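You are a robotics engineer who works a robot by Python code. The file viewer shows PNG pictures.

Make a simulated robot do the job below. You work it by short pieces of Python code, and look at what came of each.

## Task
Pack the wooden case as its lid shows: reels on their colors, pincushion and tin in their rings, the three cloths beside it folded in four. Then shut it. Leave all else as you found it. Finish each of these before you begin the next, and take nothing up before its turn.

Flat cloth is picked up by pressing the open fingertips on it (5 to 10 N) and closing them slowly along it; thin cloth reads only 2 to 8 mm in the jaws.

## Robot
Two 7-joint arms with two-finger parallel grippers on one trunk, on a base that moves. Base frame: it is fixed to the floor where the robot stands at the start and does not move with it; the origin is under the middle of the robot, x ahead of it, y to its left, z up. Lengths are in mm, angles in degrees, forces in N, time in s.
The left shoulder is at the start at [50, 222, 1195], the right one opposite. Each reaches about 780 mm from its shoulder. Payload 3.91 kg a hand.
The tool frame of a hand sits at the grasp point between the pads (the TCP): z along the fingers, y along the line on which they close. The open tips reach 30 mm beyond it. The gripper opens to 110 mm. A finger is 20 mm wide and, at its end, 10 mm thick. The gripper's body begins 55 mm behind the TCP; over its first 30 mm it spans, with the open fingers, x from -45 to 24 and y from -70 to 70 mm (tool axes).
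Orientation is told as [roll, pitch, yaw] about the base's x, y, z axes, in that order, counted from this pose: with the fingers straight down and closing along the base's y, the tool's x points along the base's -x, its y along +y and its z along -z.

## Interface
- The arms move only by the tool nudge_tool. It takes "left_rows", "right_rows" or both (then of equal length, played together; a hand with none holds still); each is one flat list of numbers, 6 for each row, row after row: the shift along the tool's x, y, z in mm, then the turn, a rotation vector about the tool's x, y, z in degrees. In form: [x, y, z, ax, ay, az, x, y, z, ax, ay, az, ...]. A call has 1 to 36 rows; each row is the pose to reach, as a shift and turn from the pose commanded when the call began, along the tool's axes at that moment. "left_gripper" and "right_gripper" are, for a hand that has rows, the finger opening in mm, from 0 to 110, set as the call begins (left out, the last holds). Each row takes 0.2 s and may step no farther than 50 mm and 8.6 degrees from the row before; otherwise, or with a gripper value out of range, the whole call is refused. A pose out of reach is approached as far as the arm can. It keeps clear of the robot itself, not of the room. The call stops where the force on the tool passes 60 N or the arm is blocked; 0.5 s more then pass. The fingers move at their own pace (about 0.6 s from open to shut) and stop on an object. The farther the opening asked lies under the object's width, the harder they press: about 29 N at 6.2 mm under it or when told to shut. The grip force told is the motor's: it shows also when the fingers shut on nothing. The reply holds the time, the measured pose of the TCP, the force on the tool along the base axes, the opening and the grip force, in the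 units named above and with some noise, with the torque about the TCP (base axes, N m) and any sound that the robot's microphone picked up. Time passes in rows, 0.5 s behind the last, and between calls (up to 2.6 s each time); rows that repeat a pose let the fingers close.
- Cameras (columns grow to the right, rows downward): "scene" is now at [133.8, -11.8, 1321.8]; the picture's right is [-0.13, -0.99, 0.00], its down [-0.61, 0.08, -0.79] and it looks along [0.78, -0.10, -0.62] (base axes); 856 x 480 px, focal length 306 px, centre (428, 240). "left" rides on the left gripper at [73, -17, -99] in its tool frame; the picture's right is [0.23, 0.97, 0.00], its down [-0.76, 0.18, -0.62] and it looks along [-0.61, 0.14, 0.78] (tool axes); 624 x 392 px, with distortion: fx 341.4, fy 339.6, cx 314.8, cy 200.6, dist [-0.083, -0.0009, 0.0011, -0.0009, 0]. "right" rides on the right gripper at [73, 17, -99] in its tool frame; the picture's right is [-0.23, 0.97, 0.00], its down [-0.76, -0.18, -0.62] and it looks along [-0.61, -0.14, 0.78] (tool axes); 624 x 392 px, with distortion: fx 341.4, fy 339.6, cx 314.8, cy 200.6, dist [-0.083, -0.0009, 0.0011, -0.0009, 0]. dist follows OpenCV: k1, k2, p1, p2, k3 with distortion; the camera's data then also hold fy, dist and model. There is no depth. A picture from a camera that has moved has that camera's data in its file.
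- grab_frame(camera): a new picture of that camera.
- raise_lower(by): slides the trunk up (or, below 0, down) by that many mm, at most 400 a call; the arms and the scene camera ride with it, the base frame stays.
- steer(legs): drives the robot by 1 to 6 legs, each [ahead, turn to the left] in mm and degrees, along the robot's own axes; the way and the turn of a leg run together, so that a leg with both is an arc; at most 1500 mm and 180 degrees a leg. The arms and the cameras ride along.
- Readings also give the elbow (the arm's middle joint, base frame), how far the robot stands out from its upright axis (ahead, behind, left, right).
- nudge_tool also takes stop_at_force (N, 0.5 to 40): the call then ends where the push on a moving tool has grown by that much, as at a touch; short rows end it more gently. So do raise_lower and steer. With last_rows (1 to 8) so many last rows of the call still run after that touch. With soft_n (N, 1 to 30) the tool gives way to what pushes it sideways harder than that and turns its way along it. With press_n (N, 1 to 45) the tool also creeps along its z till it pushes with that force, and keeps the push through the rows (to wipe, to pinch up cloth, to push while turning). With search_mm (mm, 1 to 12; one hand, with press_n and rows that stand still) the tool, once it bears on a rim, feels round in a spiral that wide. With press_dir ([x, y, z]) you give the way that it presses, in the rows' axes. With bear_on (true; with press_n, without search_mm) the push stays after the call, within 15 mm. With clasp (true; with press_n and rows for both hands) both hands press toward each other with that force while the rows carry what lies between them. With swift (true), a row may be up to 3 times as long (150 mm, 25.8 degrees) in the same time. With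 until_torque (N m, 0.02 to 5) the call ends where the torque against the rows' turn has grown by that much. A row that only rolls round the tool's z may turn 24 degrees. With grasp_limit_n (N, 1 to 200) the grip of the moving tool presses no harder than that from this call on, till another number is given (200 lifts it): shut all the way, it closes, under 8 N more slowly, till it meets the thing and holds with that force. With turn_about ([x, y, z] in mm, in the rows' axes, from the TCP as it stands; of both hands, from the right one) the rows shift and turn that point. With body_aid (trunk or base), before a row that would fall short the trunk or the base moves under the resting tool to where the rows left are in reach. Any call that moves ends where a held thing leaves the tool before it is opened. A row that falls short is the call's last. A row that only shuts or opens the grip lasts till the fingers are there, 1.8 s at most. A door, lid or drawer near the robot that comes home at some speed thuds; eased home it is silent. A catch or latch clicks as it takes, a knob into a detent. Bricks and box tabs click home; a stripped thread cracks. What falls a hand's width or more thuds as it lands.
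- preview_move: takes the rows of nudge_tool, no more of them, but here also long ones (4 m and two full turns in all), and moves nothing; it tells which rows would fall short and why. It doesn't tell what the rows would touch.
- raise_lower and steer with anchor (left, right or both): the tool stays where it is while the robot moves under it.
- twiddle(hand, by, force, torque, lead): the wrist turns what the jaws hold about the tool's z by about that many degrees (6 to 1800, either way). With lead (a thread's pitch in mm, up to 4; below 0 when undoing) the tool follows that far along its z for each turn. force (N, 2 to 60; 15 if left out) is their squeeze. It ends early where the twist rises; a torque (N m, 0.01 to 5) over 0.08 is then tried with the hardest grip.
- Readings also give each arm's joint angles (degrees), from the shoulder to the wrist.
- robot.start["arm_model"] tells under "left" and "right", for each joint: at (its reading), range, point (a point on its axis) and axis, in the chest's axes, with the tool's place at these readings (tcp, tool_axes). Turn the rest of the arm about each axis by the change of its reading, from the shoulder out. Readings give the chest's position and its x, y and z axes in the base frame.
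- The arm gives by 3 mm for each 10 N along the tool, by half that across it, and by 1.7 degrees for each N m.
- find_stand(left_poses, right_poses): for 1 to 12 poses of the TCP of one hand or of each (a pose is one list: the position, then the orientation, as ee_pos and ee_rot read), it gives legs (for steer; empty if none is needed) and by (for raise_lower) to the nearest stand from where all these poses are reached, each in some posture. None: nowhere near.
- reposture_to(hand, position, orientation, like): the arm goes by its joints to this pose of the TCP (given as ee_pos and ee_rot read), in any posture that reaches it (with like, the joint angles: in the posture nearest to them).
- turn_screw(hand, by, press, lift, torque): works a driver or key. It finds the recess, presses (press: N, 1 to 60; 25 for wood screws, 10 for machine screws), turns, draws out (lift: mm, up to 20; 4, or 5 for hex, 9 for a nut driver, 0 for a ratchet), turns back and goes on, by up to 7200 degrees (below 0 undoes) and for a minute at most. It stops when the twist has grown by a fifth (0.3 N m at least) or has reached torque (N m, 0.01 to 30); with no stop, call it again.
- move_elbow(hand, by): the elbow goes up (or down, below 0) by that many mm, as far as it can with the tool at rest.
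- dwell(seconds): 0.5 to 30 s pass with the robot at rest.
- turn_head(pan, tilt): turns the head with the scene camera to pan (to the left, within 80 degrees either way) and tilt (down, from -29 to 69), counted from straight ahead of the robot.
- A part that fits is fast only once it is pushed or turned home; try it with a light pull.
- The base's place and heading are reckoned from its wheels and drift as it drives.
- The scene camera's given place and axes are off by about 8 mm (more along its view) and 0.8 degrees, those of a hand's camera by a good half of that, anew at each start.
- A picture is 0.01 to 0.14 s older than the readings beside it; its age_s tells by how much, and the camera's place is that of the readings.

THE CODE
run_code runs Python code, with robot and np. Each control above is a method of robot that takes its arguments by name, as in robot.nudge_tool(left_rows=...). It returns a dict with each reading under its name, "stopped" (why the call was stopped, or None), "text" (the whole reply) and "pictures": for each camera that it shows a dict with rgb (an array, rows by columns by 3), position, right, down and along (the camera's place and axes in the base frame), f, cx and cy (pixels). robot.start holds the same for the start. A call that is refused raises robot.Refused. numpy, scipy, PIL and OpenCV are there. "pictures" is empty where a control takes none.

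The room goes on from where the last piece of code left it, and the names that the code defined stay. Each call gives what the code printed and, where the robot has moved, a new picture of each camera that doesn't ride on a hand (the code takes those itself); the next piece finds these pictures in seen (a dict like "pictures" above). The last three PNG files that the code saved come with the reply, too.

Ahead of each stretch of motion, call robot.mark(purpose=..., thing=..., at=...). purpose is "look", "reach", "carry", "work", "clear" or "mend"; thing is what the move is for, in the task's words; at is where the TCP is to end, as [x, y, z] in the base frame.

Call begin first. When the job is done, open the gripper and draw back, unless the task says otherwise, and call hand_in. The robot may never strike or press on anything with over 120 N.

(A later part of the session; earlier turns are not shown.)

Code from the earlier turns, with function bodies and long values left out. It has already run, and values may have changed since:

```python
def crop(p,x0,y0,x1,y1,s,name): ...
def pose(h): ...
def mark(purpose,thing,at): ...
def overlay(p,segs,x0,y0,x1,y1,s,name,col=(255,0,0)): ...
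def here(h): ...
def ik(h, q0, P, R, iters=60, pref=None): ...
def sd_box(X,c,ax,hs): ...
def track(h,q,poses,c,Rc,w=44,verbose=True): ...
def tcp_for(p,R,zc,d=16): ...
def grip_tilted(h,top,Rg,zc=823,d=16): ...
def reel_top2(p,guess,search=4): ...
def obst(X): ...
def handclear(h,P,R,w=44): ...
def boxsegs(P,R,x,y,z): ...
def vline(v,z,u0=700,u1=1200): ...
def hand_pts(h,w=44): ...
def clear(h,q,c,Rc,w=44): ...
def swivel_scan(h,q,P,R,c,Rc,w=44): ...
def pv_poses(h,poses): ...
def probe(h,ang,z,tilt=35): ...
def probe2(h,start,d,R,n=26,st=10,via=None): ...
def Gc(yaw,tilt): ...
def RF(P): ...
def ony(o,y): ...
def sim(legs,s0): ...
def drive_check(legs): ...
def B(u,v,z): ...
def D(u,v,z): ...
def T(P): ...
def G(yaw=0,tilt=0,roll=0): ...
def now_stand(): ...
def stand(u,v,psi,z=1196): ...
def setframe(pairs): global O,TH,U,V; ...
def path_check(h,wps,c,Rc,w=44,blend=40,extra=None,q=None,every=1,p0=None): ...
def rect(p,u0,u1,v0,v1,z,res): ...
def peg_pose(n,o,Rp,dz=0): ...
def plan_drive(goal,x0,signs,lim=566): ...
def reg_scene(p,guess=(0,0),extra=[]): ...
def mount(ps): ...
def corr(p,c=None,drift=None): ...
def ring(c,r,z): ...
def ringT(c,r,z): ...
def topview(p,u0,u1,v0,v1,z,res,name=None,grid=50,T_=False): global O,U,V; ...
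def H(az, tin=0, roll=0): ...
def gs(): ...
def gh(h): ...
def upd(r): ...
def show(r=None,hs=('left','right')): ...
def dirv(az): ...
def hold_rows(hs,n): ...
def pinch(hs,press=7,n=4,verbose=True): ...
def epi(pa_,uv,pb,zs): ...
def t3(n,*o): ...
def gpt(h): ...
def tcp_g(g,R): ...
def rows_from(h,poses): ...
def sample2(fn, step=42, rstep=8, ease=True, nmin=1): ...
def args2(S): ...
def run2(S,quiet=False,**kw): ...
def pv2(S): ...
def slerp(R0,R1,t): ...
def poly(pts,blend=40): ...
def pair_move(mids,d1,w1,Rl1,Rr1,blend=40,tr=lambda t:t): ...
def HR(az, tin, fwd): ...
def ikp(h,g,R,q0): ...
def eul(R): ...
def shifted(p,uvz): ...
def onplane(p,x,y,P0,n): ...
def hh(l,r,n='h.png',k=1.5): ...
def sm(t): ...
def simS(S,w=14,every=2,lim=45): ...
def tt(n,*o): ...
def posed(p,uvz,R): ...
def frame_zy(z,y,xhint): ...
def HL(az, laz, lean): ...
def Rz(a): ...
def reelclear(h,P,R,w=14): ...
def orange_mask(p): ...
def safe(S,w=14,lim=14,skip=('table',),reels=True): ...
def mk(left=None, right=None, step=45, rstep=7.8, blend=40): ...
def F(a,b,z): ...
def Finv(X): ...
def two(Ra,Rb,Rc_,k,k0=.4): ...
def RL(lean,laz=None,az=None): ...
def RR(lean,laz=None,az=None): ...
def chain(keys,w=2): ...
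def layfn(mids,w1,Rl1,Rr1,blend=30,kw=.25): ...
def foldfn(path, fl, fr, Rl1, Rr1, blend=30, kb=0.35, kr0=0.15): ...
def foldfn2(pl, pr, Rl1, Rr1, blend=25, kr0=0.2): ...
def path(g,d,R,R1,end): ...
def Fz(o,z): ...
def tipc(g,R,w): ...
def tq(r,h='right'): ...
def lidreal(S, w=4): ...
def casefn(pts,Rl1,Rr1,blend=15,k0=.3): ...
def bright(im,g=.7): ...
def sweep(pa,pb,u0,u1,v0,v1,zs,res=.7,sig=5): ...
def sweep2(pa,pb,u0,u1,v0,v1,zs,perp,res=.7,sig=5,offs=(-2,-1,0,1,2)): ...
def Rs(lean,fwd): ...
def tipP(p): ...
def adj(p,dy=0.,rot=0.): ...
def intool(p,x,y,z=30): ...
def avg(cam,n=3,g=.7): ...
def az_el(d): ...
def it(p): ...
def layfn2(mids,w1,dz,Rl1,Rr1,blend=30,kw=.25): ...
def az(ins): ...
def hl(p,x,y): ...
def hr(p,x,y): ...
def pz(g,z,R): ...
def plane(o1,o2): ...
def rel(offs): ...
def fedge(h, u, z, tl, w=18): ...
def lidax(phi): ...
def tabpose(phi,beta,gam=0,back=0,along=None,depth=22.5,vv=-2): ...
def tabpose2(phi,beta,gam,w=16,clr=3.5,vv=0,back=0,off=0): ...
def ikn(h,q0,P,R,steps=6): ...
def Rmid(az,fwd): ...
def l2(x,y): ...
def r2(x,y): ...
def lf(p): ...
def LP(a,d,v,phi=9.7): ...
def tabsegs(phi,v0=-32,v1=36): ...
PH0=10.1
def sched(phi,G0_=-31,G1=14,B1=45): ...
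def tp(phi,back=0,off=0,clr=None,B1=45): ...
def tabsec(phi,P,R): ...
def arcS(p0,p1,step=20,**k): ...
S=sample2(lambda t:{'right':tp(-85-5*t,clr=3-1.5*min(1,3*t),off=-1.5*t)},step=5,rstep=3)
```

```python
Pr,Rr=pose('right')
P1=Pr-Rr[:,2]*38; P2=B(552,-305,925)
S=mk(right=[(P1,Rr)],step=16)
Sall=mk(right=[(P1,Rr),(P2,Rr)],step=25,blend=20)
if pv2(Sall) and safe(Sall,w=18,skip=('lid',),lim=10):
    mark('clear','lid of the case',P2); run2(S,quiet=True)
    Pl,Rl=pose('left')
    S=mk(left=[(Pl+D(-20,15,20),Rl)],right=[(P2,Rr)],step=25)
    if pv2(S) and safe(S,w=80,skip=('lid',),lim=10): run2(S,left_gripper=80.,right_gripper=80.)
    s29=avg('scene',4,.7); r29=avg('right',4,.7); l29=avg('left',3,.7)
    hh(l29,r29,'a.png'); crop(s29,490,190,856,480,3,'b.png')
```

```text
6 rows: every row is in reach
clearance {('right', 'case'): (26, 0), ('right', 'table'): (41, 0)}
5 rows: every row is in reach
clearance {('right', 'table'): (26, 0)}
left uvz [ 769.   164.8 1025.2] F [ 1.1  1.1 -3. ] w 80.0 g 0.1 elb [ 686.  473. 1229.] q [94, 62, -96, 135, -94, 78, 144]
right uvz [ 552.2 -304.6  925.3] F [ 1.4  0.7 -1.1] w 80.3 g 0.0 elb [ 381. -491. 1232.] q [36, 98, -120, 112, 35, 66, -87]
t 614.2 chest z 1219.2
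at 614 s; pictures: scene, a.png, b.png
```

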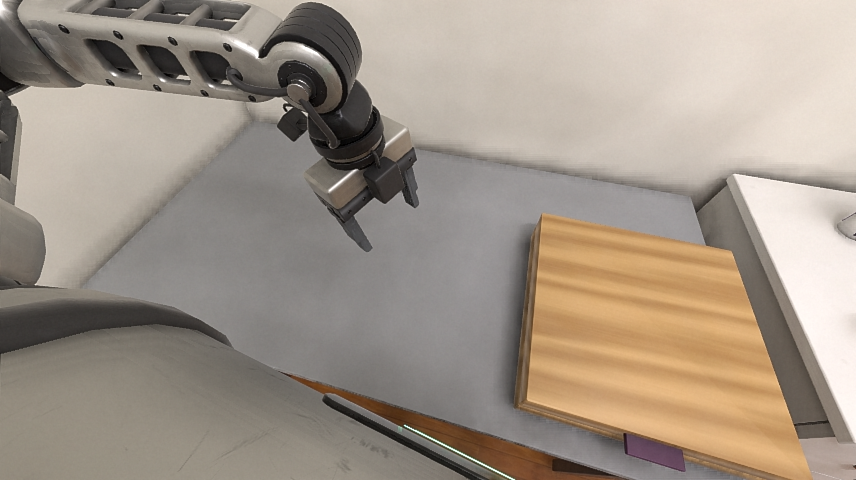

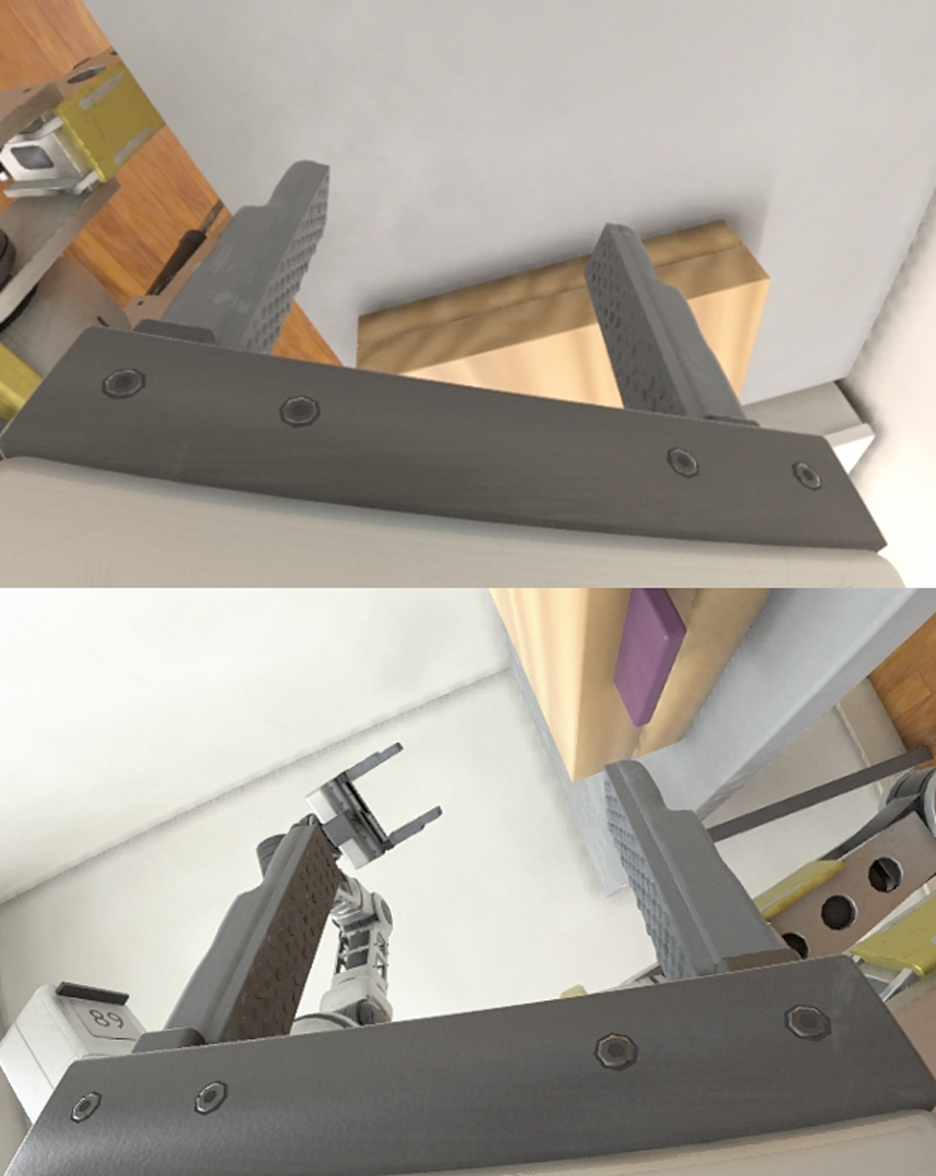

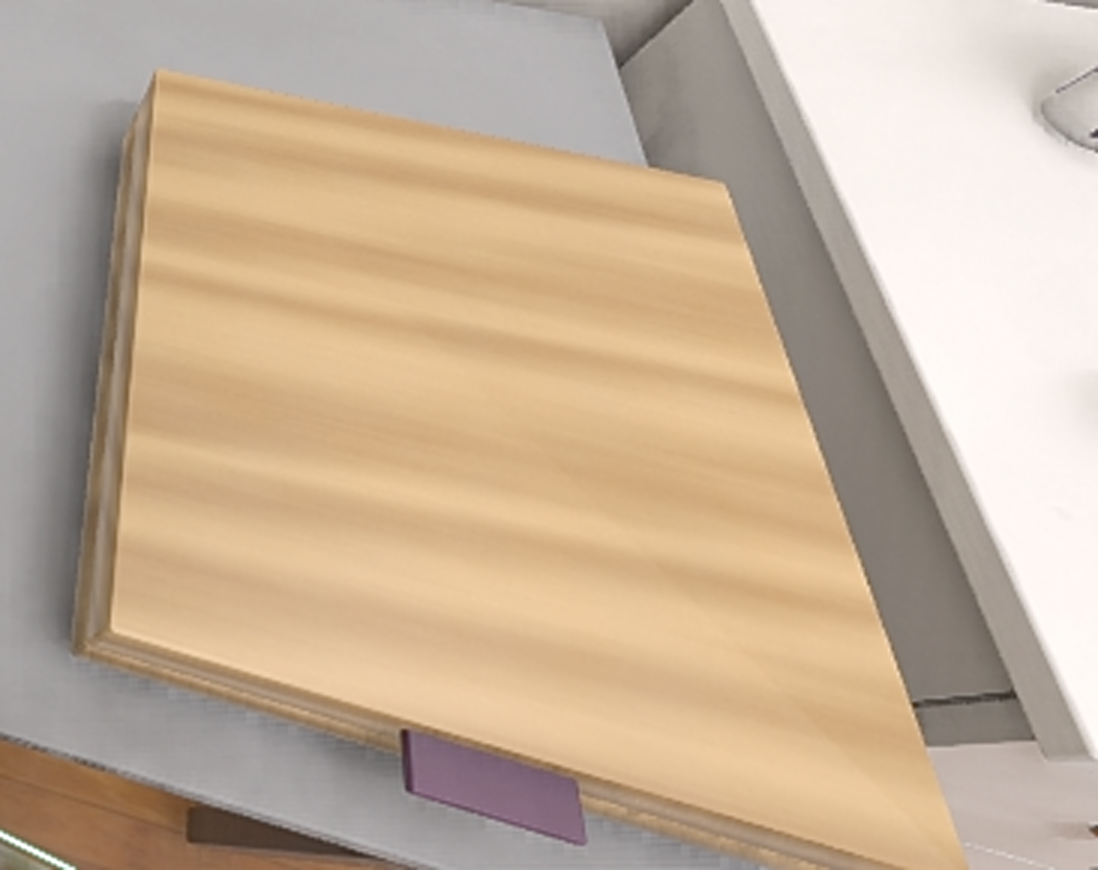

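Request:
hand_in()

```text
Handed in.
```

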